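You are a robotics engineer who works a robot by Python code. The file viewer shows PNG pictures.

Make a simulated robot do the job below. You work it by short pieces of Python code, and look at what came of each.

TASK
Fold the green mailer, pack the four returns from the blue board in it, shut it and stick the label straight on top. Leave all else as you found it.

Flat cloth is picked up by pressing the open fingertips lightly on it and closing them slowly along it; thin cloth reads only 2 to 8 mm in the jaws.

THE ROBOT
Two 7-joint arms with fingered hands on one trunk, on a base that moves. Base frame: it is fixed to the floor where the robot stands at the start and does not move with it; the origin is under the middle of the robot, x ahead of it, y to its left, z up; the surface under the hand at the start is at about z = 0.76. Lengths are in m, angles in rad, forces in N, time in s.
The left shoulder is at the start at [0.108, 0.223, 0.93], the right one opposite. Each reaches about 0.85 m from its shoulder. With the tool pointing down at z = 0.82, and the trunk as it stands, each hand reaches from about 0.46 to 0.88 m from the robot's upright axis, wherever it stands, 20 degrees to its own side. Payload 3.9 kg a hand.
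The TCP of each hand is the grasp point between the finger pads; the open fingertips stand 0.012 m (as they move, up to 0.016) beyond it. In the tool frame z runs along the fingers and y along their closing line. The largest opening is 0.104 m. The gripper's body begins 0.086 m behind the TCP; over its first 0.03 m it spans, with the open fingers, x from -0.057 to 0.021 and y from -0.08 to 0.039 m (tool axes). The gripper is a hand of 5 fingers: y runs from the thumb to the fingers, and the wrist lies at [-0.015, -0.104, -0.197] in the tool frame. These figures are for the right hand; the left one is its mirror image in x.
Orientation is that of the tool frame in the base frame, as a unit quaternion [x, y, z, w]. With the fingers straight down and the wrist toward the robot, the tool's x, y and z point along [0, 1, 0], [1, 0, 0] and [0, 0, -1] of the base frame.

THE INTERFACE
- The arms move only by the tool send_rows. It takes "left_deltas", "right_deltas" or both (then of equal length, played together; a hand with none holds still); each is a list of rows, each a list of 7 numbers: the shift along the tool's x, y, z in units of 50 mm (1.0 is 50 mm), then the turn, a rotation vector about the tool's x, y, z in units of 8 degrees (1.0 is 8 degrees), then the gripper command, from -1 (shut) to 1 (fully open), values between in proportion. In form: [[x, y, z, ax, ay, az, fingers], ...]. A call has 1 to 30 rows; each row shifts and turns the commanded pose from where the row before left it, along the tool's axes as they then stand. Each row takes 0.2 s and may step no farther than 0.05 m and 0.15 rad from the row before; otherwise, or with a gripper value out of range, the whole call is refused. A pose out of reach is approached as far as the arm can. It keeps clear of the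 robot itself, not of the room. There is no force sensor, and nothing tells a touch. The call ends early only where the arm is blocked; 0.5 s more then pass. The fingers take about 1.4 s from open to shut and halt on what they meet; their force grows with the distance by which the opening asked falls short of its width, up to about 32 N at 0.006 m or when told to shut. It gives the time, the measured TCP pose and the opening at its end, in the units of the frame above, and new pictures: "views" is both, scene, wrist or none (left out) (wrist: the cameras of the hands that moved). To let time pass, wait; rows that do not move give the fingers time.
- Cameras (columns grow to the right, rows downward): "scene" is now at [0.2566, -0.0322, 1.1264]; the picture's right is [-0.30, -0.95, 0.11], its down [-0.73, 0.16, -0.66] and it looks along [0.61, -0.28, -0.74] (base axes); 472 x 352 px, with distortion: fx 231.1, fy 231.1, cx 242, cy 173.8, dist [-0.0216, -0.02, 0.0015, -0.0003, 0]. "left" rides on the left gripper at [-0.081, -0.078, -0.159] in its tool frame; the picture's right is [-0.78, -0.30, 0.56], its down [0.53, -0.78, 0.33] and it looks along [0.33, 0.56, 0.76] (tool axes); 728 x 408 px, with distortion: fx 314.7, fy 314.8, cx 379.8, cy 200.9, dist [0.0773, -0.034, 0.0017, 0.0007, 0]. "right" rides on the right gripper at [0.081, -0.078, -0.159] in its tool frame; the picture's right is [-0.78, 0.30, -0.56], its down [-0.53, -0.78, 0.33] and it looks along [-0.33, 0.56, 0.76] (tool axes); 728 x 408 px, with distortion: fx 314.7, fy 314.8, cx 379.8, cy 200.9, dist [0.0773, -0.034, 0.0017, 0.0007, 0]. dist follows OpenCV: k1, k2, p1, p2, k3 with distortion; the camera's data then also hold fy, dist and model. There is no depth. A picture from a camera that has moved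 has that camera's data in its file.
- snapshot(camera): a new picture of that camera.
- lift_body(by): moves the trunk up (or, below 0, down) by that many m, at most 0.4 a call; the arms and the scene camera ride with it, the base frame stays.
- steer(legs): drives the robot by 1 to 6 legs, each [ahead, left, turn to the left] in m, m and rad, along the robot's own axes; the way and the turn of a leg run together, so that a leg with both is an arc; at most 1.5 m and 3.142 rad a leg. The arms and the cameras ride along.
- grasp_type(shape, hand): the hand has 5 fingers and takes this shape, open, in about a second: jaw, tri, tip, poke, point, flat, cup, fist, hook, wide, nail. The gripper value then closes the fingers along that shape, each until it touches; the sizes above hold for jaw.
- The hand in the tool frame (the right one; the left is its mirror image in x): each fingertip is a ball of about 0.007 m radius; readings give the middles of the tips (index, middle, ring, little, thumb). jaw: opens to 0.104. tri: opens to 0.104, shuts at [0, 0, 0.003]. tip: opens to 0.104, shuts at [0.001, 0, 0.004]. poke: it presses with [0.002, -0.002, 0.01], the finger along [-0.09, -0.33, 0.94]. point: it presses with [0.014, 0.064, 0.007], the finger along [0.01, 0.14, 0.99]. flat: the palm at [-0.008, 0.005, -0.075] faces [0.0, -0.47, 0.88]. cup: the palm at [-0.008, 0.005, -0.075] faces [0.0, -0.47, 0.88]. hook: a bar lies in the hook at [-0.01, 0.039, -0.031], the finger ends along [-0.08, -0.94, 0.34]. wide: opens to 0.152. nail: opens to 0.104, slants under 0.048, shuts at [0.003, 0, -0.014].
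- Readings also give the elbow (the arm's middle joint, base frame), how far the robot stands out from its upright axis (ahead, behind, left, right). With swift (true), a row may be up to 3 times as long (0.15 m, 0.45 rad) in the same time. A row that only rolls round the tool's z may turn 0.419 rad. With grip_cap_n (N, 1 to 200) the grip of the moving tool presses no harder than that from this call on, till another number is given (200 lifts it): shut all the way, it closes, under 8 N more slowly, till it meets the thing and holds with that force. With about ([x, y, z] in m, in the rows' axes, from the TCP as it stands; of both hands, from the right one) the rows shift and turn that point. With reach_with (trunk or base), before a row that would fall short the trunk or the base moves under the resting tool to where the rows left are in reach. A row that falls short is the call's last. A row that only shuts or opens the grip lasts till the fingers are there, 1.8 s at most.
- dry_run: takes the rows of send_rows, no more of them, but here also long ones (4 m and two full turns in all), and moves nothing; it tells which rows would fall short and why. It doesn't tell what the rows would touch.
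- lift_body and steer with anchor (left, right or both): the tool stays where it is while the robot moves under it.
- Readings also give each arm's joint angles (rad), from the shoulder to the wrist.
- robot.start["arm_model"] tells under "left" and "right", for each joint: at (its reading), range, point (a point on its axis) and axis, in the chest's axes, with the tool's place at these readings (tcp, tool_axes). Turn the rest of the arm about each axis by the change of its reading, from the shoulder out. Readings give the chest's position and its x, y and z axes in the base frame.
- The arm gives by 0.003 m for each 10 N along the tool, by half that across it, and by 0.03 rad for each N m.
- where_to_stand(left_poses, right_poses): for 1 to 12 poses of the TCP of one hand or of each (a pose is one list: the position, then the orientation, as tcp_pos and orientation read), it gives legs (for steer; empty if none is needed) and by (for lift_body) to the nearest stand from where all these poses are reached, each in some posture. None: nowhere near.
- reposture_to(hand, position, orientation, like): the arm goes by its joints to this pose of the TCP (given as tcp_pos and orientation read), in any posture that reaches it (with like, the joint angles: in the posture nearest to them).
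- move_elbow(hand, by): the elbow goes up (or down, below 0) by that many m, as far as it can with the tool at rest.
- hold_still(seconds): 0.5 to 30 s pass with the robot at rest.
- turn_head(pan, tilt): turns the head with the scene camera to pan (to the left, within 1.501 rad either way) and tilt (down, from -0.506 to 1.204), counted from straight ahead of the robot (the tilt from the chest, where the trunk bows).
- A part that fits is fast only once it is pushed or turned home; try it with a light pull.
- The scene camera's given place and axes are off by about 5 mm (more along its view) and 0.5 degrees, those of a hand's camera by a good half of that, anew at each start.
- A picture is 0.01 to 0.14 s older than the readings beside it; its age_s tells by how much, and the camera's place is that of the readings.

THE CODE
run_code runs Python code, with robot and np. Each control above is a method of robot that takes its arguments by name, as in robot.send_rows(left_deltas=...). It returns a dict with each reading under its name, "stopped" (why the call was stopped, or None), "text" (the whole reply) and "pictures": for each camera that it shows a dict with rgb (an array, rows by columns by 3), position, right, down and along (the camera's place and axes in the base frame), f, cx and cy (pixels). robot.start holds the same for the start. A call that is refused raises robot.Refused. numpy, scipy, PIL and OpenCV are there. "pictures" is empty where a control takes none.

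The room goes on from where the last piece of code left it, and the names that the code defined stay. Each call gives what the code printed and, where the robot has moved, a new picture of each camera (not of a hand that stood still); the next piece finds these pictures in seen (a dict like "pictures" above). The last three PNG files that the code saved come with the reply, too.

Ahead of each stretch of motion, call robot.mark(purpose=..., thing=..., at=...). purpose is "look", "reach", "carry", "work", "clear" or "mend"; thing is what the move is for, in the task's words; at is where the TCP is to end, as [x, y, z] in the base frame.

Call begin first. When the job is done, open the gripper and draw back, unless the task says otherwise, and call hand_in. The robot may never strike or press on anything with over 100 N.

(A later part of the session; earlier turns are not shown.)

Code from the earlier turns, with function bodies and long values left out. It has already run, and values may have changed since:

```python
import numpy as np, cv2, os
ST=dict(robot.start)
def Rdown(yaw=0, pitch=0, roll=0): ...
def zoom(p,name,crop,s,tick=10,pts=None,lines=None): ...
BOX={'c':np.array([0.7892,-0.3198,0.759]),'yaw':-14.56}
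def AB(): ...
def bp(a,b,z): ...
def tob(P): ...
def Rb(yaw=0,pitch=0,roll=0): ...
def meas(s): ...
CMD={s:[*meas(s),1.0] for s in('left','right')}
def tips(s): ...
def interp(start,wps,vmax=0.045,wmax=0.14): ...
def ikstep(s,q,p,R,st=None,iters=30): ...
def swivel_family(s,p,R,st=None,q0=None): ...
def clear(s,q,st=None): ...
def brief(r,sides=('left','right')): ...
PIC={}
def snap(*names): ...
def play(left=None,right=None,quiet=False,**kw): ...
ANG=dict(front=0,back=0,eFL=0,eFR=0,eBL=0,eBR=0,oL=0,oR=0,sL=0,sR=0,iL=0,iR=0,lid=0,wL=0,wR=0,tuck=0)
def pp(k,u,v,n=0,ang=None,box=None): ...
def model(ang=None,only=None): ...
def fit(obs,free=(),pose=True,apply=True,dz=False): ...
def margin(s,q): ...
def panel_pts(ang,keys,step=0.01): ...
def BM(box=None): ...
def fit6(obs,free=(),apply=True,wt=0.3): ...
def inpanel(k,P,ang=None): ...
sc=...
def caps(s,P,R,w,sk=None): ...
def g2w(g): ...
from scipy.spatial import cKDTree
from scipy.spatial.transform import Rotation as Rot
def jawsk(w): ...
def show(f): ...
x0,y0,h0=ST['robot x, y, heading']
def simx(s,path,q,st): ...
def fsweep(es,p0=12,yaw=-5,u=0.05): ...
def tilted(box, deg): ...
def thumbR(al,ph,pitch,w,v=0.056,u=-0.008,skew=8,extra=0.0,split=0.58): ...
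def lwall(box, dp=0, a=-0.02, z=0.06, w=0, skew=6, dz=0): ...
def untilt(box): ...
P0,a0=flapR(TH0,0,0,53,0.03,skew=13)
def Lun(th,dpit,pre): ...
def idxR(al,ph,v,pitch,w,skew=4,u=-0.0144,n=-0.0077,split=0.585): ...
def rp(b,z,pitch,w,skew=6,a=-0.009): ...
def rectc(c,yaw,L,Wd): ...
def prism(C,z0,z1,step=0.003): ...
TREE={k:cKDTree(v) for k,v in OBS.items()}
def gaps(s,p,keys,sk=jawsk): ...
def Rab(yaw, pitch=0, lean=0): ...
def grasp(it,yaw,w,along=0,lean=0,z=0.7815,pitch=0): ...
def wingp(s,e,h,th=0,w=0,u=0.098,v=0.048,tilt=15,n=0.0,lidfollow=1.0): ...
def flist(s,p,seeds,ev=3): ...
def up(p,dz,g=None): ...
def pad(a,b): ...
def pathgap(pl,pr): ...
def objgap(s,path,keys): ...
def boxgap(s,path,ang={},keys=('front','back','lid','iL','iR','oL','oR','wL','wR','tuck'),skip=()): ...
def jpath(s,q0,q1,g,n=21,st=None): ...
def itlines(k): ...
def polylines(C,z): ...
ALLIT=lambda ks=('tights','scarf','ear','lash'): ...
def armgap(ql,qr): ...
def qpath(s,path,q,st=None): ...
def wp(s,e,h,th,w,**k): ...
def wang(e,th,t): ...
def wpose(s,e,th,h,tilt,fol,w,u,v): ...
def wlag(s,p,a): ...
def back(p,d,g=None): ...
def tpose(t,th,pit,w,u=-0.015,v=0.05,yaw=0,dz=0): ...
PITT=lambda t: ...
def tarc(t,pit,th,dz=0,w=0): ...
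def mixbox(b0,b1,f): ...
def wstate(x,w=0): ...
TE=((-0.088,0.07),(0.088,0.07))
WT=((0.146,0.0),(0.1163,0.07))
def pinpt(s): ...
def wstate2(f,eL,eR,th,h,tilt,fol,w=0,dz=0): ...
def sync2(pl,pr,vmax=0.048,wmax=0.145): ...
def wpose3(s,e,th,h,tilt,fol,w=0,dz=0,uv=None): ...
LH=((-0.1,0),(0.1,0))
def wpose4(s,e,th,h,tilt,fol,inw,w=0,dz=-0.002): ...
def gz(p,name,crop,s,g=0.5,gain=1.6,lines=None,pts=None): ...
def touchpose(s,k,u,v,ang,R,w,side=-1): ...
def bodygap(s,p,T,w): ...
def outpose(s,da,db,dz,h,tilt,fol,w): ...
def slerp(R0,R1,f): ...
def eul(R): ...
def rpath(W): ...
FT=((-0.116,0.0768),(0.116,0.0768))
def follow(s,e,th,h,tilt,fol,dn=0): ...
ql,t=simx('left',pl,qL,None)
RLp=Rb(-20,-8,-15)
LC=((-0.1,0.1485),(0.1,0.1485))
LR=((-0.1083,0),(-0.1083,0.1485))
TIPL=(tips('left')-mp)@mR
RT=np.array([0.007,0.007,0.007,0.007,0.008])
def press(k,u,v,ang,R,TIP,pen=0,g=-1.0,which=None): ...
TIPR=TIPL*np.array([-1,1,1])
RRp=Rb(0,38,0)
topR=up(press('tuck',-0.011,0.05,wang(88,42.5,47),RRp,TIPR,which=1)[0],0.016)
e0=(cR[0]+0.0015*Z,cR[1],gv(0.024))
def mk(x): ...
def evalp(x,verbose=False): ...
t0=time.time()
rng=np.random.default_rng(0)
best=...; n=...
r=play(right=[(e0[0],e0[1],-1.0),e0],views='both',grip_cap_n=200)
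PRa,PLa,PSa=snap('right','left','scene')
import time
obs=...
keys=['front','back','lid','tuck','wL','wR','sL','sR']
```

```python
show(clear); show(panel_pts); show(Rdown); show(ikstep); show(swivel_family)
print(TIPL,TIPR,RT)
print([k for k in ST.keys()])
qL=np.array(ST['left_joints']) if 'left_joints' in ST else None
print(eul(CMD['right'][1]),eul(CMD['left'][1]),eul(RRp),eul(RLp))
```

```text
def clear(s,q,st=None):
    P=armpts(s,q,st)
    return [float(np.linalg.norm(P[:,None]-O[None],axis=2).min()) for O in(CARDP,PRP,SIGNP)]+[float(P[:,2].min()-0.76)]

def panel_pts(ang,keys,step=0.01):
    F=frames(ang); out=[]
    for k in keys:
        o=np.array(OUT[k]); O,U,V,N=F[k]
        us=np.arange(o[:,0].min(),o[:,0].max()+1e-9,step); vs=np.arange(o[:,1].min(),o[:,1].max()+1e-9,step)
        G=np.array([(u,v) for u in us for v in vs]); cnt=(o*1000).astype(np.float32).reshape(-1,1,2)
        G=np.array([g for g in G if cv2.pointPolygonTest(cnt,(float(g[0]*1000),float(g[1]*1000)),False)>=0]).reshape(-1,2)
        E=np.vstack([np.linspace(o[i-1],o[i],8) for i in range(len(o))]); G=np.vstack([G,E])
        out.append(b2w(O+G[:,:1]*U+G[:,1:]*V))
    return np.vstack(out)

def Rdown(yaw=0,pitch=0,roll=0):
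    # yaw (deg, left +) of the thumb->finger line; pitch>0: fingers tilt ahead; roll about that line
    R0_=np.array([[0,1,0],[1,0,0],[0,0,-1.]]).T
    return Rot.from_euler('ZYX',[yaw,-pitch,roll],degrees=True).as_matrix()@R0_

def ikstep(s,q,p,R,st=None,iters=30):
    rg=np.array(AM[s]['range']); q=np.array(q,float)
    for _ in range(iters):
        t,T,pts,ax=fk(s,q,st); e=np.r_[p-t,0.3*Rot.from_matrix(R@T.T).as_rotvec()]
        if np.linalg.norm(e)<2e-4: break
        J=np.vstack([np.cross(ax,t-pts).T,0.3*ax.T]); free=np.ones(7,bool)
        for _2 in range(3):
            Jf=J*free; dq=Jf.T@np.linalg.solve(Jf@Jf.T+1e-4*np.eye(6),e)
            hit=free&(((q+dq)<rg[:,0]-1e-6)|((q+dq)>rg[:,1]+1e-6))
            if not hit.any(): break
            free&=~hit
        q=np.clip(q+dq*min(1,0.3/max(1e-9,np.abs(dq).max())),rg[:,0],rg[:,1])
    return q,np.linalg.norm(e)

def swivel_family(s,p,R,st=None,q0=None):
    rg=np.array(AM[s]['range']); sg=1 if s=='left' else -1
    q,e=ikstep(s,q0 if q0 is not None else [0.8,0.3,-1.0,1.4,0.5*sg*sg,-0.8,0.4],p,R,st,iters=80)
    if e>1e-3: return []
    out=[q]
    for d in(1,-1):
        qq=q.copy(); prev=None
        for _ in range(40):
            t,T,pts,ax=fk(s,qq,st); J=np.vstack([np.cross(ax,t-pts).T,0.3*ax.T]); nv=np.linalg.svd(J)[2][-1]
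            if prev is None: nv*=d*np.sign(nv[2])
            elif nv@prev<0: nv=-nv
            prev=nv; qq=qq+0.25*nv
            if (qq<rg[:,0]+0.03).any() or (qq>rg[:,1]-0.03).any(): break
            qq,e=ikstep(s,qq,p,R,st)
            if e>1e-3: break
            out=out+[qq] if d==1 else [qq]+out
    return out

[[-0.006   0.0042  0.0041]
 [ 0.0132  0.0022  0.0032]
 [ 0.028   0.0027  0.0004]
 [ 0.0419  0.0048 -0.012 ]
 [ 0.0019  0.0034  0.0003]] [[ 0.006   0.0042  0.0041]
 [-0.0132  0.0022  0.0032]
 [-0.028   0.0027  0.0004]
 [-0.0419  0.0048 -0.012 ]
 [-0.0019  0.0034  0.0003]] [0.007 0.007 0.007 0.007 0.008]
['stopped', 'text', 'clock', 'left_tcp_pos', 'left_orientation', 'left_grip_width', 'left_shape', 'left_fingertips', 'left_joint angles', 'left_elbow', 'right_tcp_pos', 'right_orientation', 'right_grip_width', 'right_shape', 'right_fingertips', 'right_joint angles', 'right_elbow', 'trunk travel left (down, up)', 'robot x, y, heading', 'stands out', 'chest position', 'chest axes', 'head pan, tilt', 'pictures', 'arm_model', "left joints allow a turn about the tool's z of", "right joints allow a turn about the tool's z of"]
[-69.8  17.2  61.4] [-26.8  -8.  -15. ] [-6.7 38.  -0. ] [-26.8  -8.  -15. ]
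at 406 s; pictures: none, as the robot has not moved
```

```python
qL=np.array(ST['left_joint angles']); qR=np.array(ST['right_joint angles'])
TH0=ANG['lid']-(90-ANG['back']); print('theta',TH0)
SEQ=[(TH0,50),(39,60),(45,72),(52,85),(58,96),(63,104),(68,104)]
def hh(pl,pr):
    a=caps('left',pl[0],pl[1],g2w(pl[2]),jawsk); b=caps('right',pr[0],pr[1],g2w(pr[2]),jawsk)
    D=np.linalg.norm(a[0][:,None]-b[0][None],axis=2)-a[1][:,None]-b[1][None]; i,j=np.unravel_index(D.argmin(),D.shape); return round(float(D.min()),3),str(a[2][i]),str(b[2][j])
for yaw,pit,rol in[(-6.7,38,0),(0,38,0),(-12,38,0),(-6.7,45,0),(-6.7,30,0)]:
    R=Rb(yaw,pit,rol); print('--',yaw,pit,rol)
    q=None
    for th,t in SEQ[::2]:
        a=wang(88,th,t); pr,i=press('tuck',-0.005,0.048,a,R,TIPR,0,which=0); pl,j=press('lid',0.0277,0.0585,a,RLp,TIPL,0,which=0)
        if q is None:
            q,_=simx('right',interp(tuple(CMD['right']),[(bp(-0.12,-0.08,0.15),slerp(CMD['right'][1],R,0.45),0),(bp(-0.12,-0.045,0.215),slerp(CMD['right'][1],R,0.85),0),pr]),qR,None); ql=qL
        q,txt=simx('right',[pr],q,None); ql,tl=simx('left',[pl],ql,None)
        print(round(th),t,i,j,txt,hh(pl,pr),boxgap('right',[pr],a,('front','oR','oL')))
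    print('L',tl)
```

```text
theta 32.2260509793688
-- -6.7 38 0
32 50 1 0 card 0.171 prn 0.228 tab 0.285 err 0.000 |q6| 1.70 jump 0.00 marg 0.31 q [ 1.2   0.16 -1.6   1.92 -0.14 -1.7   1.56] (0.041, 'c', 'i') (0.131, 'ttip', 0)
45 72 0 0 card 0.159 prn 0.186 tab 0.234 err 0.000 |q6| 1.71 jump 0.11 marg 0.29 q [ 1.12  0.17 -1.7   1.93 -0.25 -1.71  1.63] (0.076, 'c', 'i') (0.078, 'ttip', 0)
58 96 0 0 card 0.157 prn 0.141 tab 0.183 err 0.000 |q6| 1.66 jump 0.09 marg 0.35 q [ 1.04  0.17 -1.77  1.83 -0.33 -1.66  1.71] (0.092, 't', 'i') (0.026, 'ttip', 0)
68 104 0 1 card 0.159 prn 0.115 tab 0.153 err 0.000 |q6| 1.61 jump 0.08 marg 0.39 q [ 1.    0.16 -1.81  1.76 -0.37 -1.61  1.77] (0.088, 'ttip', 'i') (-0.003, 'ttip', 0)
L card 0.656 prn 0.351 tab 0.217 err 0.000 |q6| 0.75 jump 0.02 marg 0.81 q [ 1.47  0.68 -1.76  1.46  1.41 -0.75  0.67]
-- 0 38 0
32 50 1 0 card 0.154 prn 0.232 tab 0.285 err 0.000 |q6| 1.56 jump 0.00 marg 0.45 q [ 1.24  0.24 -1.63  1.97 -0.11 -1.56  1.57] (0.042, 'c', 'i') (0.13, 'ttip', 0)
45 72 0 0 card 0.139 prn 0.180 tab 0.234 err 0.000 |q6| 1.58 jump 0.13 marg 0.43 q [ 1.15  0.24 -1.73  1.98 -0.24 -1.58  1.64] (0.077, 'c', 'i') (0.078, 'ttip', 0)
58 96 0 0 card 0.135 prn 0.136 tab 0.183 err 0.000 |q6| 1.53 jump 0.10 marg 0.48 q [ 1.08  0.24 -1.8   1.88 -0.34 -1.53  1.72] (0.092, 't', 'i') (0.026, 'ttip', 0)
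68 104 0 1 card 0.137 prn 0.111 tab 0.153 err 0.000 |q6| 1.49 jump 0.08 marg 0.52 q [ 1.03  0.23 -1.83  1.8  -0.39 -1.49  1.77] (0.088, 'ttip', 'i') (-0.003, 'ttip', 0)
L card 0.656 prn 0.351 tab 0.217 err 0.000 |q6| 0.75 jump 0.02 marg 0.81 q [ 1.47  0.68 -1.76  1.46  1.41 -0.75  0.67]
-- -12 38 0
32 50 1 0 card 0.186 prn 0.221 tab 0.285 err 0.000 |q6| 1.79 jump 0.00 marg 0.21 q [ 1.18  0.1  -1.58  1.88 -0.16 -1.79  1.55] (0.04, 'c', 'i') (0.131, 'ttip', 0)
45 72 0 0 card 0.177 prn 0.185 tab 0.234 err 0.000 |q6| 1.81 jump 0.10 marg 0.20 q [ 1.09  0.11 -1.68  1.88 -0.26 -1.81  1.63] (0.075, 'c', 'i') (0.078, 'ttip', 0)
58 96 0 0 card 0.175 prn 0.142 tab 0.183 err 0.000 |q6| 1.75 jump 0.09 marg 0.26 q [ 1.02  0.11 -1.75  1.79 -0.33 -1.75  1.72] (0.092, 't', 'i') (0.026, 'ttip', 0)
68 104 0 1 card 0.176 prn 0.117 tab 0.153 err 0.000 |q6| 1.70 jump 0.08 marg 0.30 q [ 0.98  0.1  -1.79  1.71 -0.37 -1.7   1.77] (0.088, 'ttip', 'i') (-0.002, 'ttip', 0)
L card 0.656 prn 0.351 tab 0.217 err 0.000 |q6| 0.75 jump 0.02 marg 0.81 q [ 1.47  0.68 -1.76  1.46  1.41 -0.75  0.67]
-- -6.7 45 0
32 50 1 0 card 0.169 prn 0.210 tab 0.273 err 0.000 |q6| 1.70 jump 0.00 marg 0.30 q [ 1.18  0.16 -1.67  1.92 -0.3  -1.7   1.6 ] (0.047, 'c', 'i') (0.13, 'ttip', 0)
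45 72 0 0 card 0.160 prn 0.164 tab 0.222 err 0.000 |q6| 1.73 jump 0.11 marg 0.28 q [ 1.09  0.16 -1.77  1.9  -0.41 -1.73  1.68] (0.086, 'c', 'i') (0.076, 'ttip', 0)
58 96 0 0 card 0.160 prn 0.118 tab 0.170 err 0.000 |q6| 1.68 jump 0.11 marg 0.32 q [ 1.02  0.15 -1.84  1.8  -0.48 -1.68  1.77] (0.094, 't', 'itip') (0.025, 'ttip', 0)
68 104 0 1 card 0.163 prn 0.092 tab 0.140 err 0.000 |q6| 1.64 jump 0.08 marg 0.36 q [ 0.98  0.14 -1.87  1.71 -0.52 -1.64  1.82] (0.09, 'ttip', 'i') (-0.004, 'ttip', 0)
L card 0.656 prn 0.351 tab 0.217 err 0.000 |q6| 0.75 jump 0.02 marg 0.81 q [ 1.47  0.68 -1.76  1.46  1.41 -0.75  0.67]
-- -6.7 30 0
32 50 1 0 card 0.176 prn 0.242 tab 0.298 err 0.000 |q6| 1.69 jump 0.00 marg 0.32 q [ 1.23  0.16 -1.52  1.91  0.05 -1.69  1.5 ] (0.033, 'c', 'i') (0.132, 'ttip', 0)
45 72 0 0 card 0.161 prn 0.200 tab 0.247 err 0.000 |q6| 1.70 jump 0.11 marg 0.31 q [ 1.14  0.18 -1.62  1.93 -0.07 -1.7   1.58] (0.066, 'c', 'i') (0.079, 'ttip', 0)
58 96 0 0 card 0.155 prn 0.159 tab 0.196 err 0.000 |q6| 1.63 jump 0.09 marg 0.38 q [ 1.07  0.18 -1.7   1.85 -0.16 -1.63  1.65] (0.089, 'c', 'p') (0.028, 'ttip', 0)
68 104 0 1 card 0.156 prn 0.138 tab 0.166 err 0.000 |q6| 1.58 jump 0.07 marg 0.43 q [ 1.03  0.17 -1.73  1.78 -0.2  -1.58  1.7 ] (0.085, 't', 'i') (-0.001, 'ttip', 0)
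L card 0.656 prn 0.351 tab 0.217 err 0.000 |q6| 0.75 jump 0.02 marg 0.81 q [ 1.47  0.68 -1.76  1.46  1.41 -0.75  0.67]
at 406 s; pictures: none, as the robot has not moved
```

```python
RRp=Rb(-4,36,0); M_=BM()
e0=tuple(CMD['right']); print(g2w(e0[2]))
ks=['front','back','lid','iL','iR','oL','oR','sR','sL','wL','wR','tuck']
TX=[cKDTree(panel_pts(wang(87,th,t),ks,0.004)) for th,t in[(TH0,51)]]
ml=meas('left'); cLh=caps('left',ml[0],ml[1],0.0,jawsk)
a0=wang(88,TH0,51)
topR,_=press('tuck',-0.005,0.048,a0,RRp,TIPR,-0.012,which=0)
print(tob(topR[0]))
x0=np.array([[-0.04,-0.108,0.122,0,0,0,0],[-0.075,-0.106,0.124,0.08,0,0,0],[-0.115,-0.08,0.16,0.45,0,0,0],[-0.105,-0.04,0.228,0.85,0,0,0]],float).ravel()
print(evalp(x0,True))
t0=time.time(); best=(evalp(x0),x0); rng=np.random.default_rng(0); sc=np.tile([0.006,0.006,0.006,0.05,0.05,0.05,0.05],4); n=0
while time.time()-t0<50:
    x=best[1]+sc*rng.normal(size=28)*(rng.random(28)<0.3)*rng.choice([0.4,1]); c=evalp(x); n+=1
    if c<best[0]: best=(c,x)
print(n,best[0]); evalp(best[1],True); print(np.round(best[1].reshape(-1,7),3)); XEX=best[1]
```

```text
0.024
Traceback (most recent call last):
  File "code373", line 4, in <module>
    TX=[cKDTree(panel_pts(wang(87,th,t),ks,0.004)) for th,t in[(TH0,51)]]
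                ~~~~~~~~~^^^^^^^^^^^^^^^^^^^^^^^^
  File "code71", line 16, in panel_pts
    o=np.array(OUT[k]); O,U,V,N=F[k]
               ~~~^^^
KeyError: 'sR'
at 406 s; pictures: none, as the robot has not moved
```

```python
ks=['front','back','lid','iL','iR','oL','oR','wL','wR','tuck']
TX=[cKDTree(panel_pts(wang(87,th,t),ks,0.004)) for th,t in[(TH0,51)]]
ml=meas('left'); cLh=caps('left',ml[0],ml[1],0.0,jawsk)
a0=wang(88,TH0,51)
topR,_=press('tuck',-0.005,0.048,a0,RRp,TIPR,-0.012,which=0)
print(tob(topR[0]))
x0=np.array([[-0.04,-0.108,0.122,0,0,0,0],[-0.075,-0.106,0.124,0.08,0,0,0],[-0.115,-0.08,0.16,0.45,0,0,0],[-0.105,-0.04,0.228,0.85,0,0,0]],float).ravel()
print(evalp(x0,True))
t0=time.time(); best=(evalp(x0),x0); rng=np.random.default_rng(0); sc=np.tile([0.006,0.006,0.006,0.05,0.05,0.05,0.05],4); n=0
while time.time()-t0<45:
    x=best[1]+sc*rng.normal(size=28)*(rng.random(28)<0.3)*rng.choice([0.4,1]); c=evalp(x); n+=1
    if c<best[0]: best=(c,x)
print(n,best[0]); evalp(best[1],True); print(np.round(best[1].reshape(-1,7),3)); XEX=best[1]
```

```text
[-0.0473 -0.0106  0.234 ]
L 0.382 marg 0.18 card 0.084 prn 0.080 label 0.051 left 0.033 [0.005 0.005 0.004 0.005 0.011 0.019 0.023 0.03  0.038 0.045 0.044 0.044 0.038 0.034 0.029 0.027 0.026 0.025 0.027 0.02  0.013 0.009 0.005 0.003 0.006]
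1.3287801845962453
646 0.7786438319263946
L 0.396 marg 0.18 card 0.117 prn 0.100 label 0.072 left 0.033 [0.007 0.008 0.007 0.007 0.01  0.009 0.013 0.016 0.022 0.029 0.03  0.027 0.026 0.026 0.018 0.013 0.009 0.006 0.006 0.011 0.02  0.015 0.011 0.007 0.006 0.006]
[[-0.044 -0.116  0.142 -0.131 -0.152  0.04  -0.03 ]
 [-0.068 -0.1    0.136 -0.066 -0.07   0.024 -0.048]
 [-0.095 -0.05   0.16   0.493  0.103  0.061 -0.071]
 [-0.084 -0.044  0.24   0.847 -0.021  0.011  0.009]]
at 406 s; pictures: none, as the robot has not moved
```

```python
def evalp(x,verbose=False):
    W=mk(x); p=interp(e0,W,0.012,0.08); q=qR; gb=[];mg=9;cd=9;pn=9;ph=9;hl=9
    for i,y in enumerate(p):
        c_,r_,n_=caps('right',y[0],y[1],g2w(y[2]),jawsk); gb.append(min(float((T.query(c_)[0]-r_).min())-0.0017 for T in TX))
        if i%3==2 or i==len(p)-1:
            q,e=ikstep('right',q,y[0],y[1],iters=6); mg=min(mg,margin('right',q)-10*max(0,e-0.002)); cl=clear('right',q); cd=min(cd,cl[0]); pn=min(pn,cl[1]); ph=min(ph,float((TREE['label'].query(c_)[0]-r_).min()))
            hl=min(hl,float((np.linalg.norm(c_[:,None]-cLh[0][None],axis=2)-r_[:,None]-cLh[1][None]).min()))
    gb=np.array(gb); need=np.minimum(np.minimum(0.016,0.005+0.0012*np.arange(len(gb))),0.004+0.003*np.arange(len(gb))[::-1])
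    L=sum(np.linalg.norm(a[0]-b[0])+0.1*Rot.from_matrix(a[1].T@b[1]).magnitude() for a,b in zip([e0]+W[:-1],W))
    d=np.maximum(0,need-gb)
    cost=L+40*d.max()+5*d.sum()+3*max(0,0.18-mg)+10*max(0,0.117-cd)+10*max(0,0.095-pn)+10*max(0,0.04-ph)+10*max(0,0.03-hl)
    if verbose: print('L %.3f marg %.2f card %.3f prn %.3f label %.3f left %.3f'%(L,mg,cd,pn,ph,hl),np.round(gb,3))
    return cost
t0=time.time(); best=(evalp(XEX),XEX); n=0
while time.time()-t0<55:
    x=best[1]+sc*rng.normal(size=28)*(rng.random(28)<0.3)*rng.choice([0.4,1]); c=evalp(x); n+=1
    if c<best[0]: best=(c,x)
print(n,best[0]); evalp(best[1],True); print(np.round(best[1].reshape(-1,7),3)); XEX=best[1]
```

```text
836 0.4138647824369681
L 0.414 marg 0.18 card 0.118 prn 0.105 label 0.077 left 0.033 [0.007 0.008 0.008 0.009 0.011 0.011 0.014 0.02  0.028 0.027 0.025 0.027 0.026 0.03  0.023 0.018 0.017 0.018 0.02  0.024 0.03  0.023 0.017 0.01  0.007 0.006]
[[-0.048 -0.115  0.149 -0.113 -0.058  0.048 -0.063]
 [-0.066 -0.093  0.146 -0.057 -0.059 -0.028 -0.021]
 [-0.105 -0.041  0.181  0.462  0.158 -0.098 -0.027]
 [-0.094 -0.027  0.247  0.687 -0.016 -0.012  0.101]]
at 406 s; pictures: none, as the robot has not moved
```

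```python
def flow(start,W,step=0.03,wstep=0.13,it=2):
    pts=[tuple(start[:3])]+[tuple(w[:3]) for w in W]
    mix=lambda a,b,t:(a[0]+(b[0]-a[0])*t,slerp(a[1],b[1],t),a[2]+(b[2]-a[2])*t)
    for _ in range(it):
        o=[pts[0]]
        for i,(a,b) in enumerate(zip(pts[:-1],pts[1:])):
            if i>0: o.append(mix(a,b,0.25))
            if i<len(pts)-2: o.append(mix(a,b,0.75))
        pts=o+[pts[-1]]
    d=np.array([max(np.linalg.norm(a[0]-b[0])/step,Rot.from_matrix(a[1].T@b[1]).magnitude()/wstep,1e-6) for a,b in zip(pts[:-1],pts[1:])]); s=np.r_[0,np.cumsum(d)]; n=int(np.ceil(s[-1])); out=[]
    for k in range(1,n+1):
        x=s[-1]*k/n; i=min(len(d)-1,np.searchsorted(s,x)-1); out.append(mix(pts[i],pts[i+1],min(1,(x-s[i])/d[i])))
    return out
W=mk(XEX); tch,_=press('tuck',-0.005,0.048,wang(88,TH0+1,54),RRp,TIPR,0.002,which=0)
pR=flow(e0,W,0.026,0.135)+interp(topR,[tch+(2,)])
print(len(pR)); print(simx('right',pR,qR,None)[1])
print([boxgap('right',[p],a0)[0] for p in pR]); print([hh(ml+(-1,),p)[0] for p in pR]); print(np.round([g2w(p[2]) for p in pR],3))
```

```text
14
card 0.117 prn 0.106 tab 0.162 err 0.000 |q6| 1.64 jump 0.13 marg 0.18 q [ 1.24  0.19 -1.63  1.95 -0.08 -1.64  1.58]
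[0.007, 0.012, 0.017, 0.027, 0.025, 0.022, 0.017, 0.018, 0.019, 0.019, 0.011, 0.006, -0.004, -0.007]
[0.135, 0.147, 0.151, 0.152, 0.153, 0.138, 0.122, 0.106, 0.09, 0.073, 0.053, 0.033, 0.04, 0.046]
[0.024 0.024 0.022 0.019 0.015 0.012 0.008 0.005 0.002 0.001 0.    0.    0.    0.   ]
at 406 s; pictures: none, as the robot has not moved
```

```python
robot.mark(purpose='reach',thing='tuck flap of the green mailer',at=[float(v) for v in tch[0]])
r=play(right=pR,views='both')
snap('left'); PLb,PRb,PSb=PIC['left'],PIC['right'],PIC['scene']
print(np.round(clear('right',np.array(ST['right_joint angles'])),3))
a1=wang(88,TH0+1,54)
zoom(PLb,'a.png',(0,0,728,408),1.6,tick=20,lines=model(a1,only=keys))
zoom(PRb,'b.png',(0,0,728,408),1.6,tick=20,lines=model(a1,only=keys))
zoom(PSb,'c.png',(140,110,330,260),6,tick=10,lines=model(a1,only=keys))
```

```text
t 409.8 stopped None
right tcp(box) [-0.0527 -0.0102  0.2161] off mm(a,b,z) [-0.7  0.4  0.9] rot [-0.004  0.003 -0.003] w 0.0
    q [1.045, 0.178, -1.443, 1.944, -0.215, -1.625, 1.372] clear [0.154 0.195 0.474 0.264]
[0.154 0.195 0.474 0.264]
at 410 s; pictures: scene, right, a.png, b.png, c.png
```

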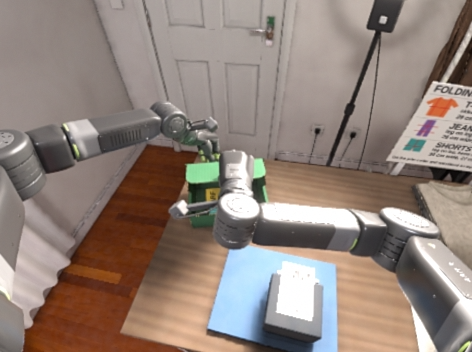

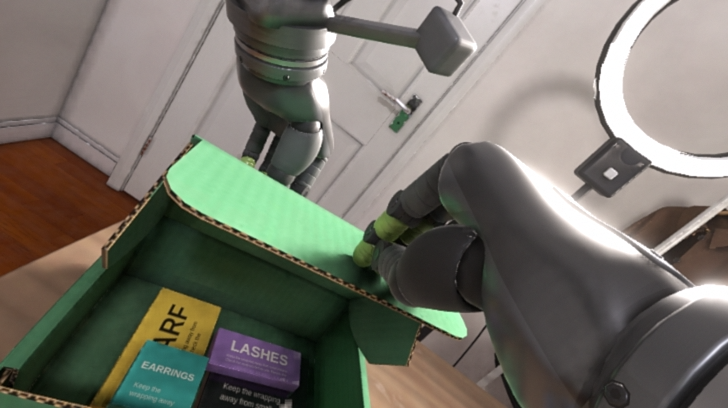

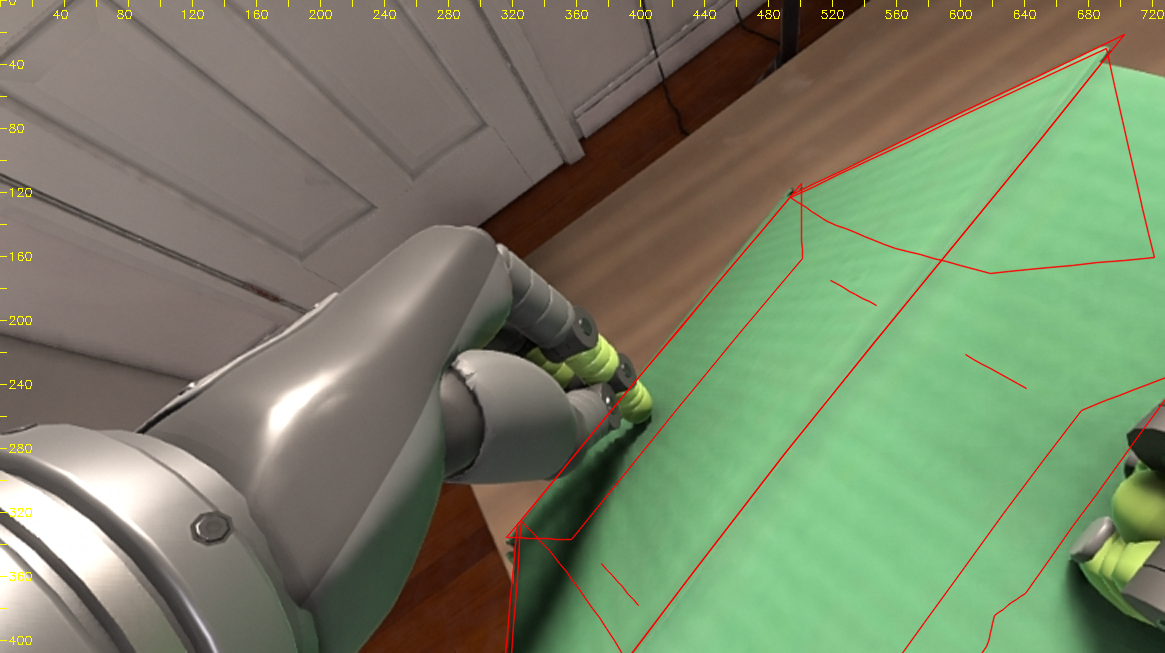

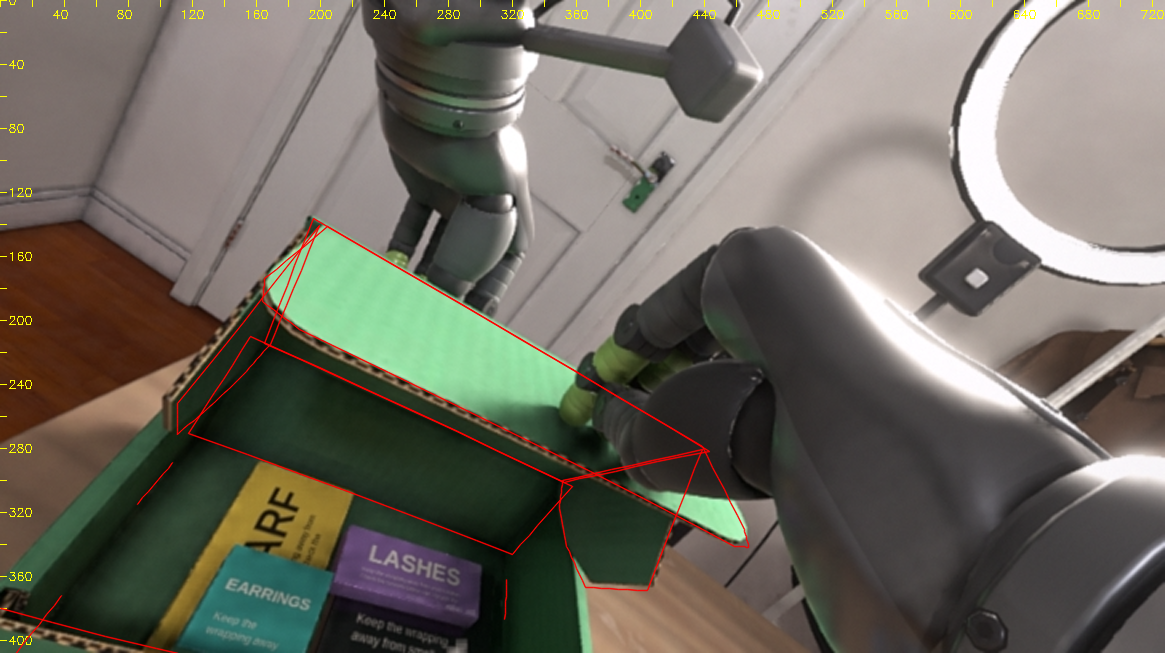

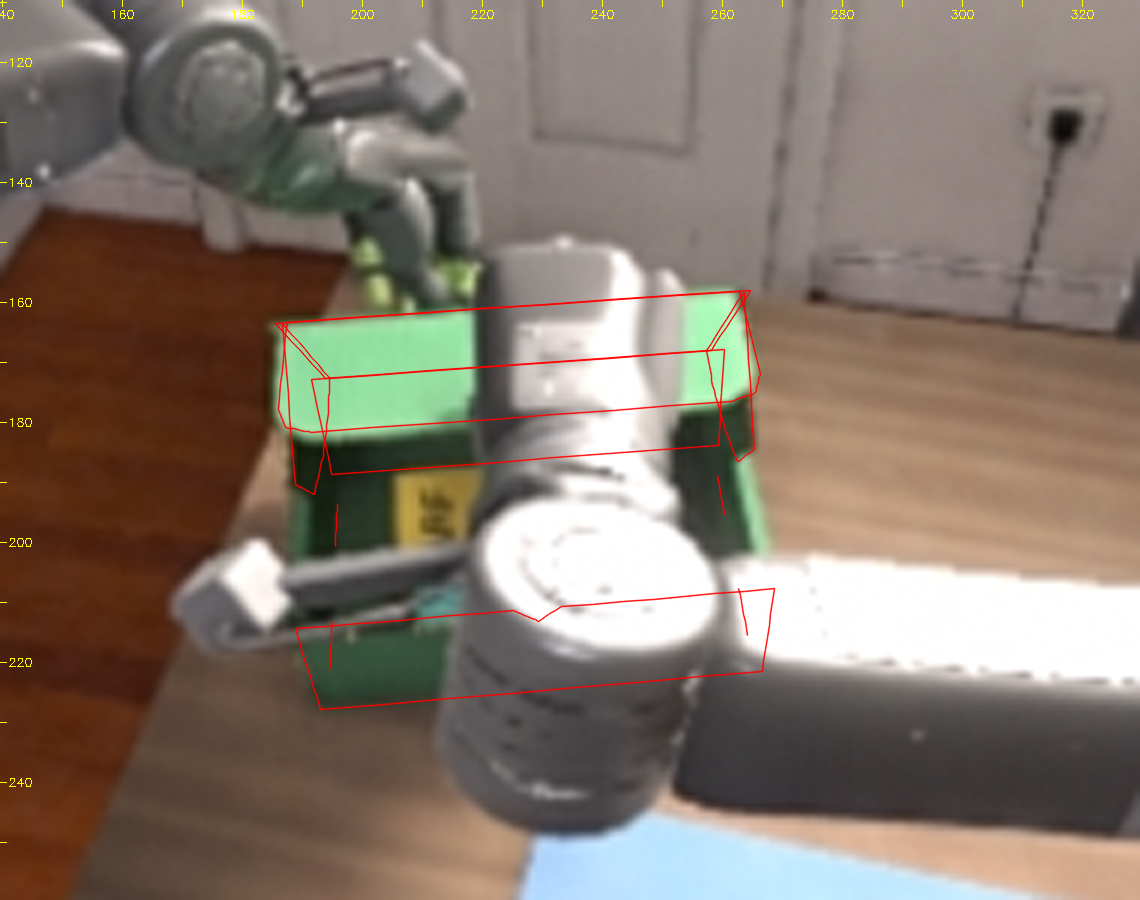

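```python
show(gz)
gz(PRb,'a.png',(40,130,240,330),5)
gz(PRb,'b.png',(320,260,490,408),6)
print(np.round(inpanel('tuck',tips('right'),a1),4)); print(np.round(np.array(ST['right_fingertips']),4)); print(np.round(np.array(ST['left_fingertips']),4))
```

```text
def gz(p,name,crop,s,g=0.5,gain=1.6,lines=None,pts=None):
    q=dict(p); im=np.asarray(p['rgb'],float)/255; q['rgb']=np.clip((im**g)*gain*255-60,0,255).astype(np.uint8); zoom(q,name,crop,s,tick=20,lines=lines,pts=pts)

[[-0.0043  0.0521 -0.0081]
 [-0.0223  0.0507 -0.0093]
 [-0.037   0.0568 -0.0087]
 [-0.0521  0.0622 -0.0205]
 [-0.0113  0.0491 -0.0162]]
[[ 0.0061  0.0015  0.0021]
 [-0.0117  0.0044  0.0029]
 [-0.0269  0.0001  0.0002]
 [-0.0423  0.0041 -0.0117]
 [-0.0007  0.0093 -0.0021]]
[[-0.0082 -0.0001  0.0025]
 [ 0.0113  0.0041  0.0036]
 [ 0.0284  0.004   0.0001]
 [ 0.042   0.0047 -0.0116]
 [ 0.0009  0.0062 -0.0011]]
at 410 s; pictures: a.png, b.png
```

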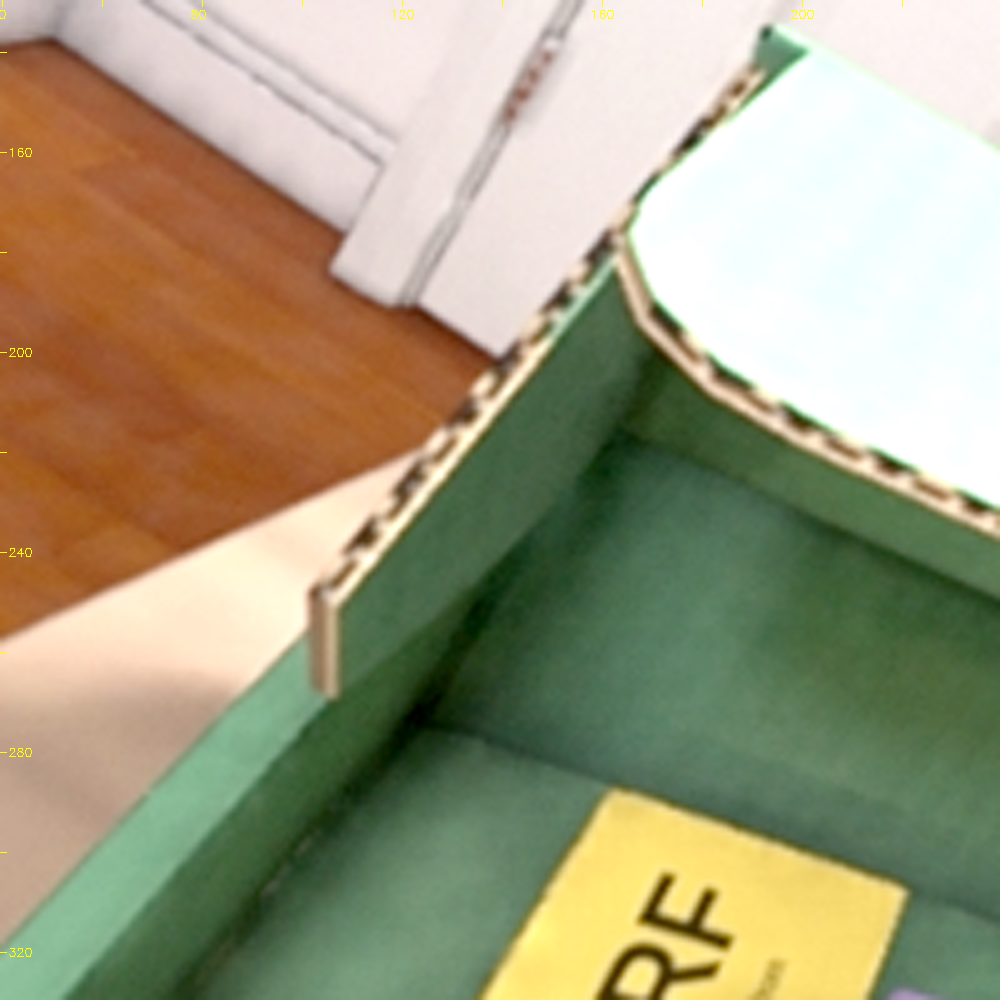

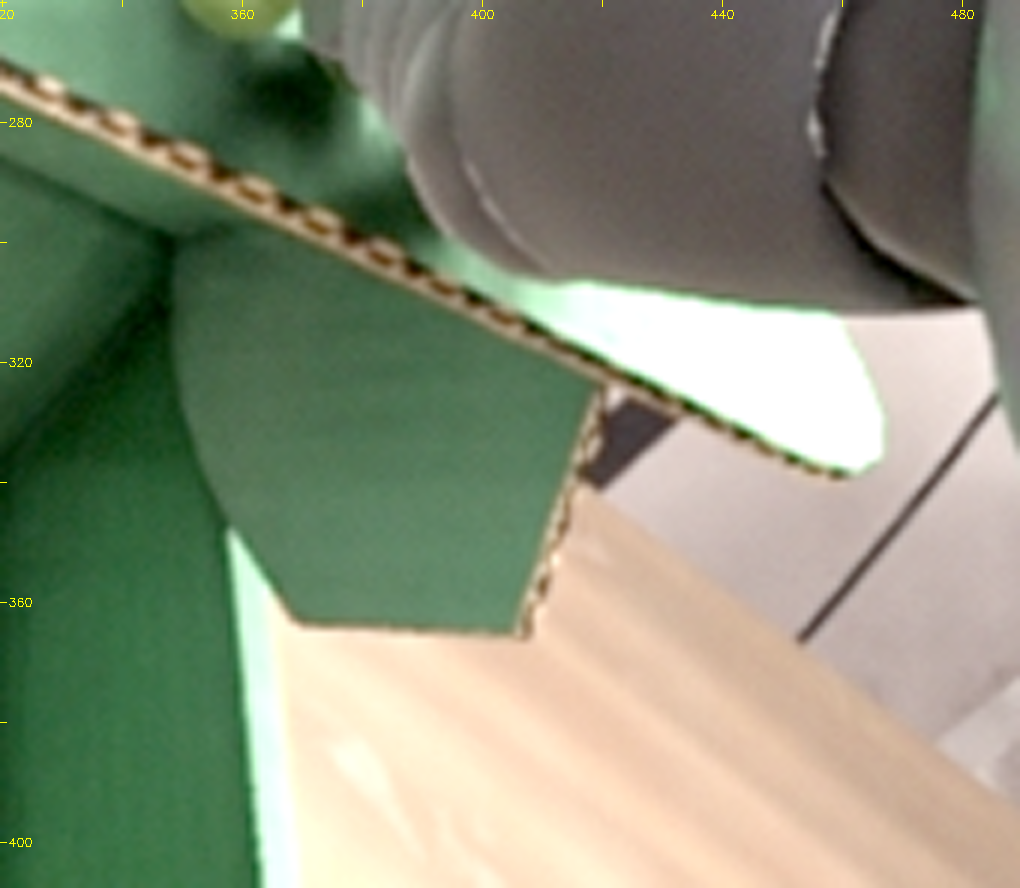

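```python
TIPR=np.array([[0.006,0.0042,0.0041],[-0.012,0.0040,0.0035],[-0.028,0.0027,0.0004],[-0.0419,0.0048,-0.012],[-0.001,0.006,0.0]])
TIPL=TIPR*np.array([-1,1,1])
L0=tuple(CMD['left']); ci=L0[0]+L0[1]@TIPL[0]; print('left cmd index in lid',inpanel('lid',ci,a0)); uL,vL,nL=inpanel('lid',ci,a0)[0]
R0_=tuple(CMD['right']); print('right cmd index in tuck',inpanel('tuck',R0_[0]+R0_[1]@TIPR[0],a1))
def Lp(th,pen,v=None,R=None):
    R=RLp if R is None else R
    return (pp('lid',uL,vL if v is None else v,-(0.0087-pen),wang(88,th,60))-R@TIPL[0],R,-1.0)
def Rp(th,t,pen,v=0.048,u=-0.005,R=None):
    R=RRp if R is None else R
    return (pp('tuck',u,v,-(0.0087-pen),wang(88,th,t))-R@TIPR[0],R,-1.0)
print(np.round(tob(Lp(TH0,0.0087+nL)[0])-tob(L0[0]),4),np.round(tob(Rp(TH0+1,54,0.002)[0])-tob(R0_[0]),4))
K=[(36,58,0.0055,0.003,0.048),(40,64,0.006,0.0035,0.0475),(44,71,0.0065,0.0045,0.047),(48,78,0.007,0.0055,0.0465)]
pl=[Lp(k[0],k[2]) for k in K]; pr=[Rp(k[0],k[1],k[3],k[4]) for k in K]
for a,b in zip(pl,pr): print(np.round(tob(a[0]),4),np.round(tob(b[0]),4),hh(a,b))
print(simx('right',pr,np.array(ST['right_joint angles']),None)[1]); print(simx('left',pl,np.array(ST['left_joint angles']),None)[1])
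```

```text
left cmd index in lid [[ 0.0247  0.0588 -0.0077]]
right cmd index in tuck [[-0.005   0.048  -0.0073]]
[ 0. -0.  0.] [-0.     -0.     -0.0006]
[0.0509 0.0325 0.1329] [-0.0586 -0.0106  0.2038] (0.047, 'c', 'i')
[0.0472 0.0325 0.1302] [-0.0658 -0.0106  0.1886] (0.056, 'c', 'i')
[0.0436 0.0325 0.1272] [-0.0705 -0.0106  0.1721] (0.065, 'c', 'i')
[0.0403 0.0325 0.124 ] [-0.0729 -0.0106  0.1559] (0.072, 'c', 'i')
card 0.141 prn 0.161 tab 0.221 err 0.000 |q6| 1.58 jump 0.04 marg 0.39 q [ 0.95  0.21 -1.54  1.92 -0.34 -1.58  1.47]
card 0.657 prn 0.359 tab 0.227 err 0.000 |q6| 0.77 jump 0.03 marg 0.82 q [ 1.49  0.66 -1.74  1.43  1.44 -0.77  0.64]
at 410 s; pictures: none, as the robot has not moved
```

```python
K=[(36,59,0.0012,0.003,0.048),(40,66,0.0015,0.0035,0.0475),(44,73,0.002,0.0045,0.047),(48,80,0.003,0.0055,0.0465)]
pl=[Lp(k[0],k[2])+(2,) for k in K]; pr=[Rp(k[0],k[1],k[3],k[4])+(2,) for k in K]
pl=interp(tuple(CMD['left']),pl); pr=interp(tuple(CMD['right']),pr)
robot.mark(purpose='work',thing='lid and tuck flap of the green mailer',at=[float(v) for v in pr[-1][0]])
r=play(left=pl,right=pr,views='both')
PLb,PRb,PSb=PIC['left'],PIC['right'],PIC['scene']
a1=wang(88,48,80)
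zoom(PLb,'a.png',(0,0,728,408),1.6,tick=20,lines=model(a1,only=keys))
zoom(PRb,'b.png',(0,0,728,408),1.6,tick=20,lines=model(a1,only=keys))
zoom(PSb,'c.png',(140,110,330,260),6,tick=10,lines=model(a1,only=keys))
print(inpanel('tuck',tips('right'),a1)); print(inpanel('lid',tips('left'),a1))
```

```text
t 412.2 stopped None
left tcp(box) [0.0441 0.0332 0.1264] off mm(a,b,z) [ 1.1  0.6 -0.6] rot [-0.    -0.001  0.004] w 0.0002
    q [1.485, 0.66, -1.733, 1.417, 1.45, -0.773, 0.627] clear [0.66  0.363 0.663 0.23 ]
right tcp(box) [-0.0727 -0.0102  0.1558] off mm(a,b,z) [-0.7  0.4  1.2] rot [ 0.001 -0.    -0.   ] w 0.0
    q [0.951, 0.206, -1.555, 1.913, -0.34, -1.587, 1.478] clear [0.142 0.163 0.489 0.222]
[[-0.0025  0.0489 -0.006 ]
 [-0.0227  0.0475 -0.0048]
 [-0.0375  0.0497 -0.01  ]
 [-0.0521  0.0462 -0.0226]
 [-0.0113  0.0413 -0.0109]]
[[ 0.0266  0.0628 -0.0034]
 [ 0.0407  0.0497 -0.0078]
 [ 0.0564  0.0434 -0.0121]
 [ 0.07    0.0419 -0.0237]
 [ 0.0307  0.0529 -0.014 ]]
at 412 s; pictures: scene, right, left, a.png, b.png, c.png
```

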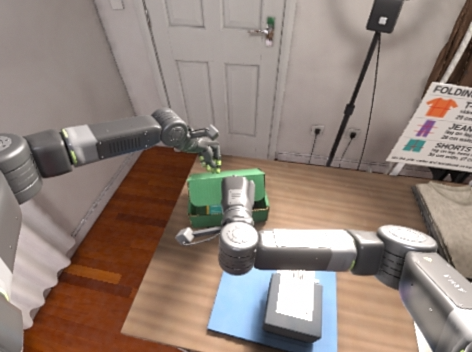

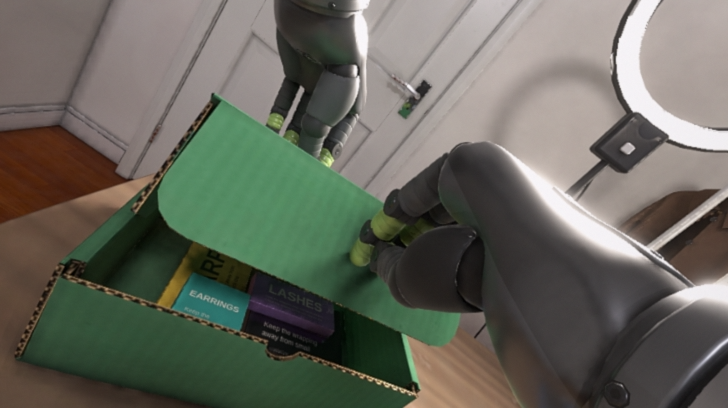

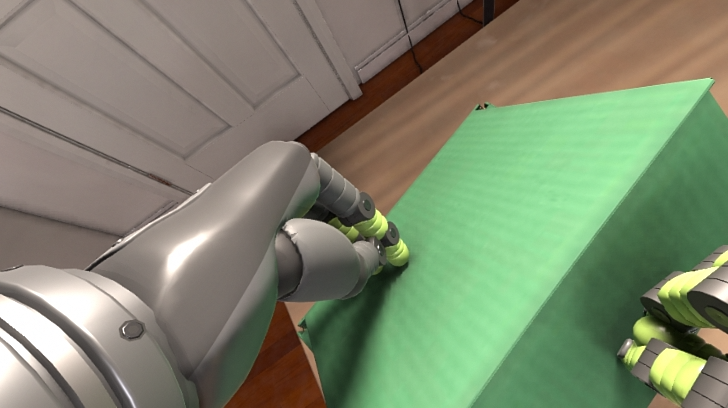

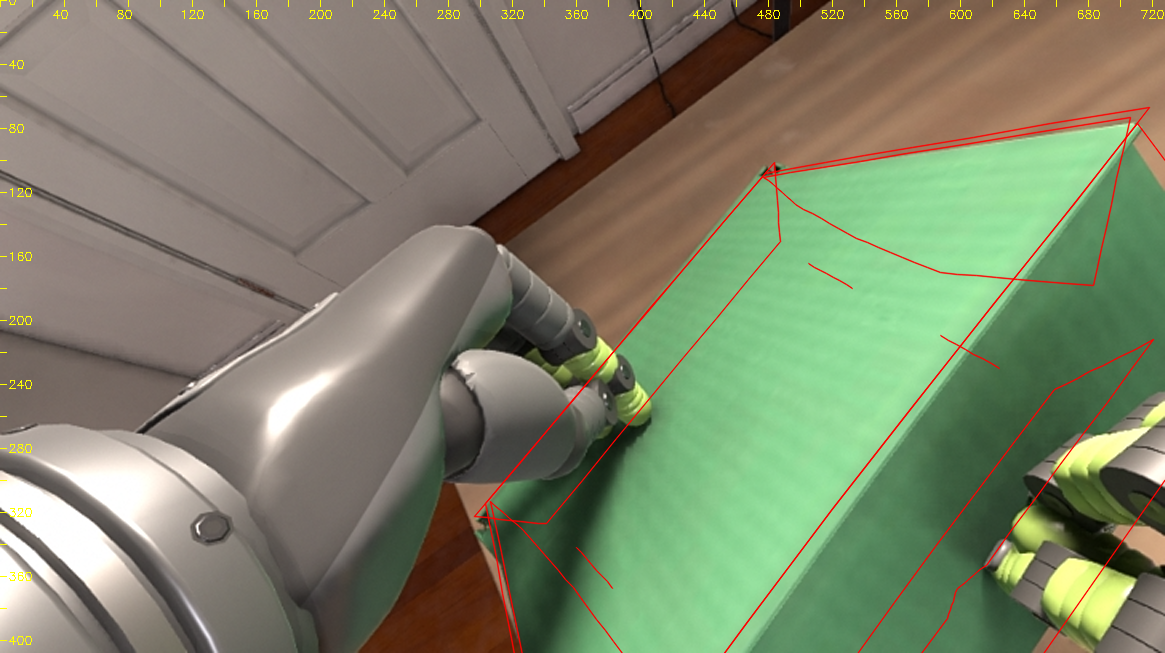

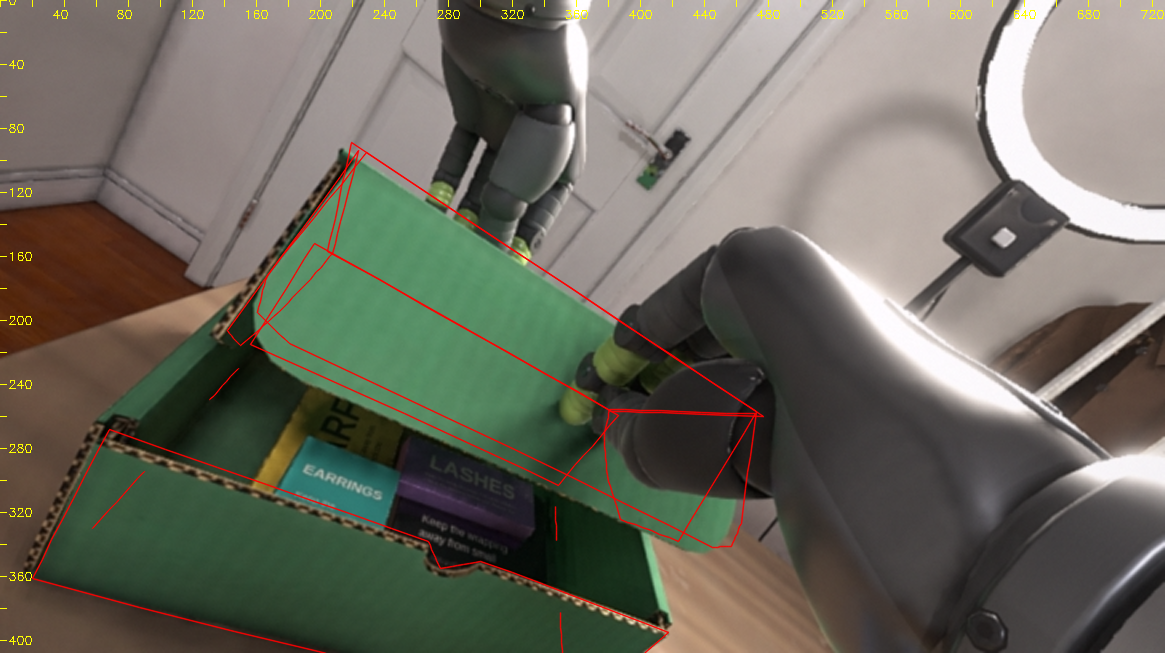

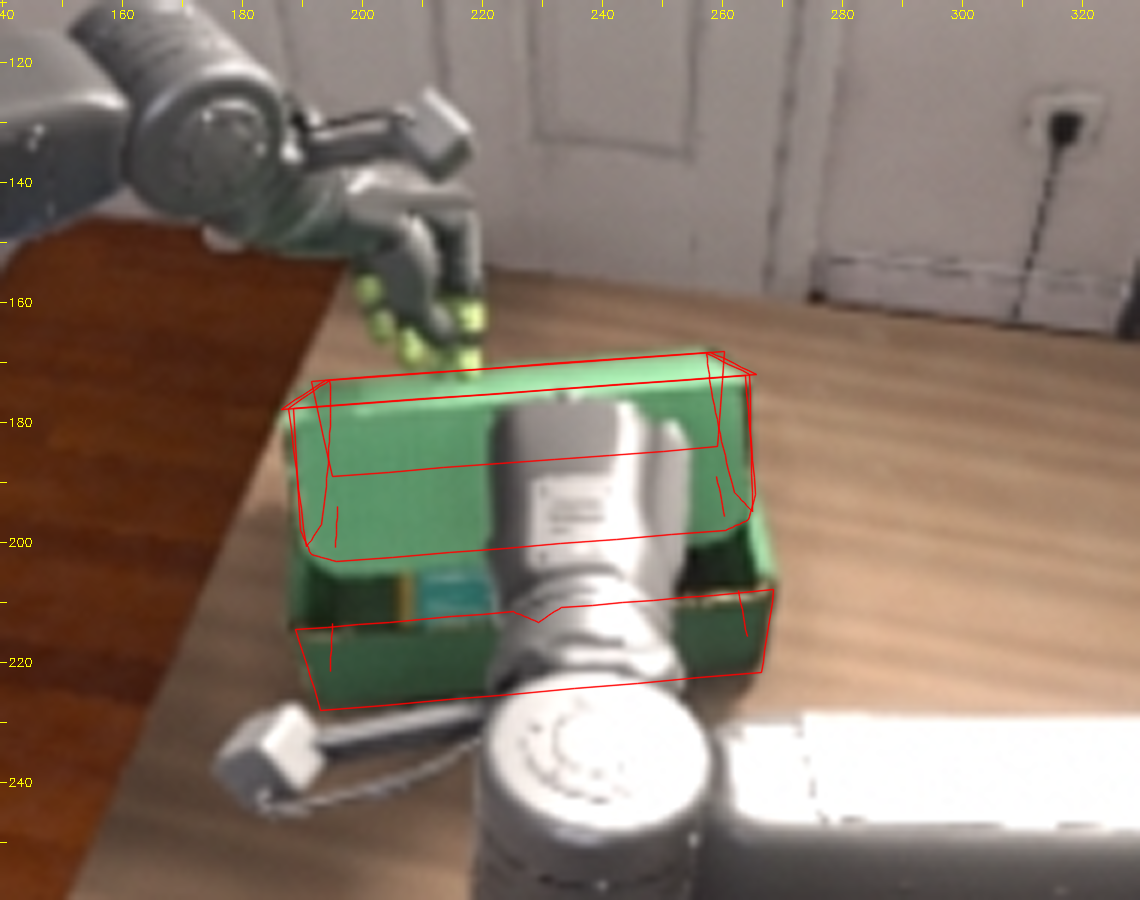

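```python
ANG.update(lid=48+3.5,tuck=80)
obs=[(PRb,'front',0.116,0.0768,57.5,275),(PRb,'front',0.116,0,19,357.5),(PRb,'front',-0.116,0.0768,417,394),(PRb,'front',*FT,180,317.5,'l'),(PRb,'lid',0.1083,0.1485,214,95),(PRb,'tuck',*TE,212.5,247,'l'),(PRb,'tuck',*TE,350,306.5,'l'),(PRb,'lid',*LC,300,145,'l'),
(PLb,'lid',-0.1083,0,477,108),(PLb,'lid',-0.1083,0.1485,711,80),(PLb,'lid',*LC,562,275,'l'),(PLb,'lid',0.1083,0,301,328),
(PSb,'front',0.116,0,192,226.5),(PSb,'tuck',*TE,210,204.5,'l'),(PSb,'front',*FT,205,213.5,'l'),(PSb,'lid',*LH,240,169,'l')]
fit(obs,('lid','tuck','front')); A,B=AB()
print('theta',ANG['lid']-3.5)
zoom(PLb,'a.png',(260,40,728,408),2.6,tick=20,lines=model(only=keys))
zoom(PRb,'b.png',(0,70,500,408),2.6,tick=20,lines=model(only=keys))
print(inpanel('tuck',tips('right'))); print(inpanel('lid',tips('left')))
```

```text
box [0.8339 0.0209 0.761 ] yaw -3.59 moved [0.7 2.2 0. ] {'lid': np.float64(53.4), 'tuck': np.float64(88.3), 'front': np.float64(87.0)} res [ 0.2 -0.1 -2.5  4.9 -0.3  2.8 -2.2 -3.6 -1.8 -1.2 -0.1  5.  -4.8  1.9  0.7 -3.  -0.4 -0.3 -8.7  0.7  1.9 -1.3  1.   0.2]
theta 49.853528998273525
[[-0.0035  0.0428 -0.0152]
 [-0.0237  0.0418 -0.014 ]
 [-0.0384  0.0432 -0.0196]
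 [-0.0529  0.0377 -0.0317]
 [-0.0124  0.0346 -0.0188]]
[[ 0.0237  0.0629 -0.0053]
 [ 0.0376  0.0495 -0.0094]
 [ 0.0531  0.0428 -0.0137]
 [ 0.0666  0.0408 -0.0253]
 [ 0.0276  0.0526 -0.0156]]
at 412 s; pictures: a.png, b.png
```

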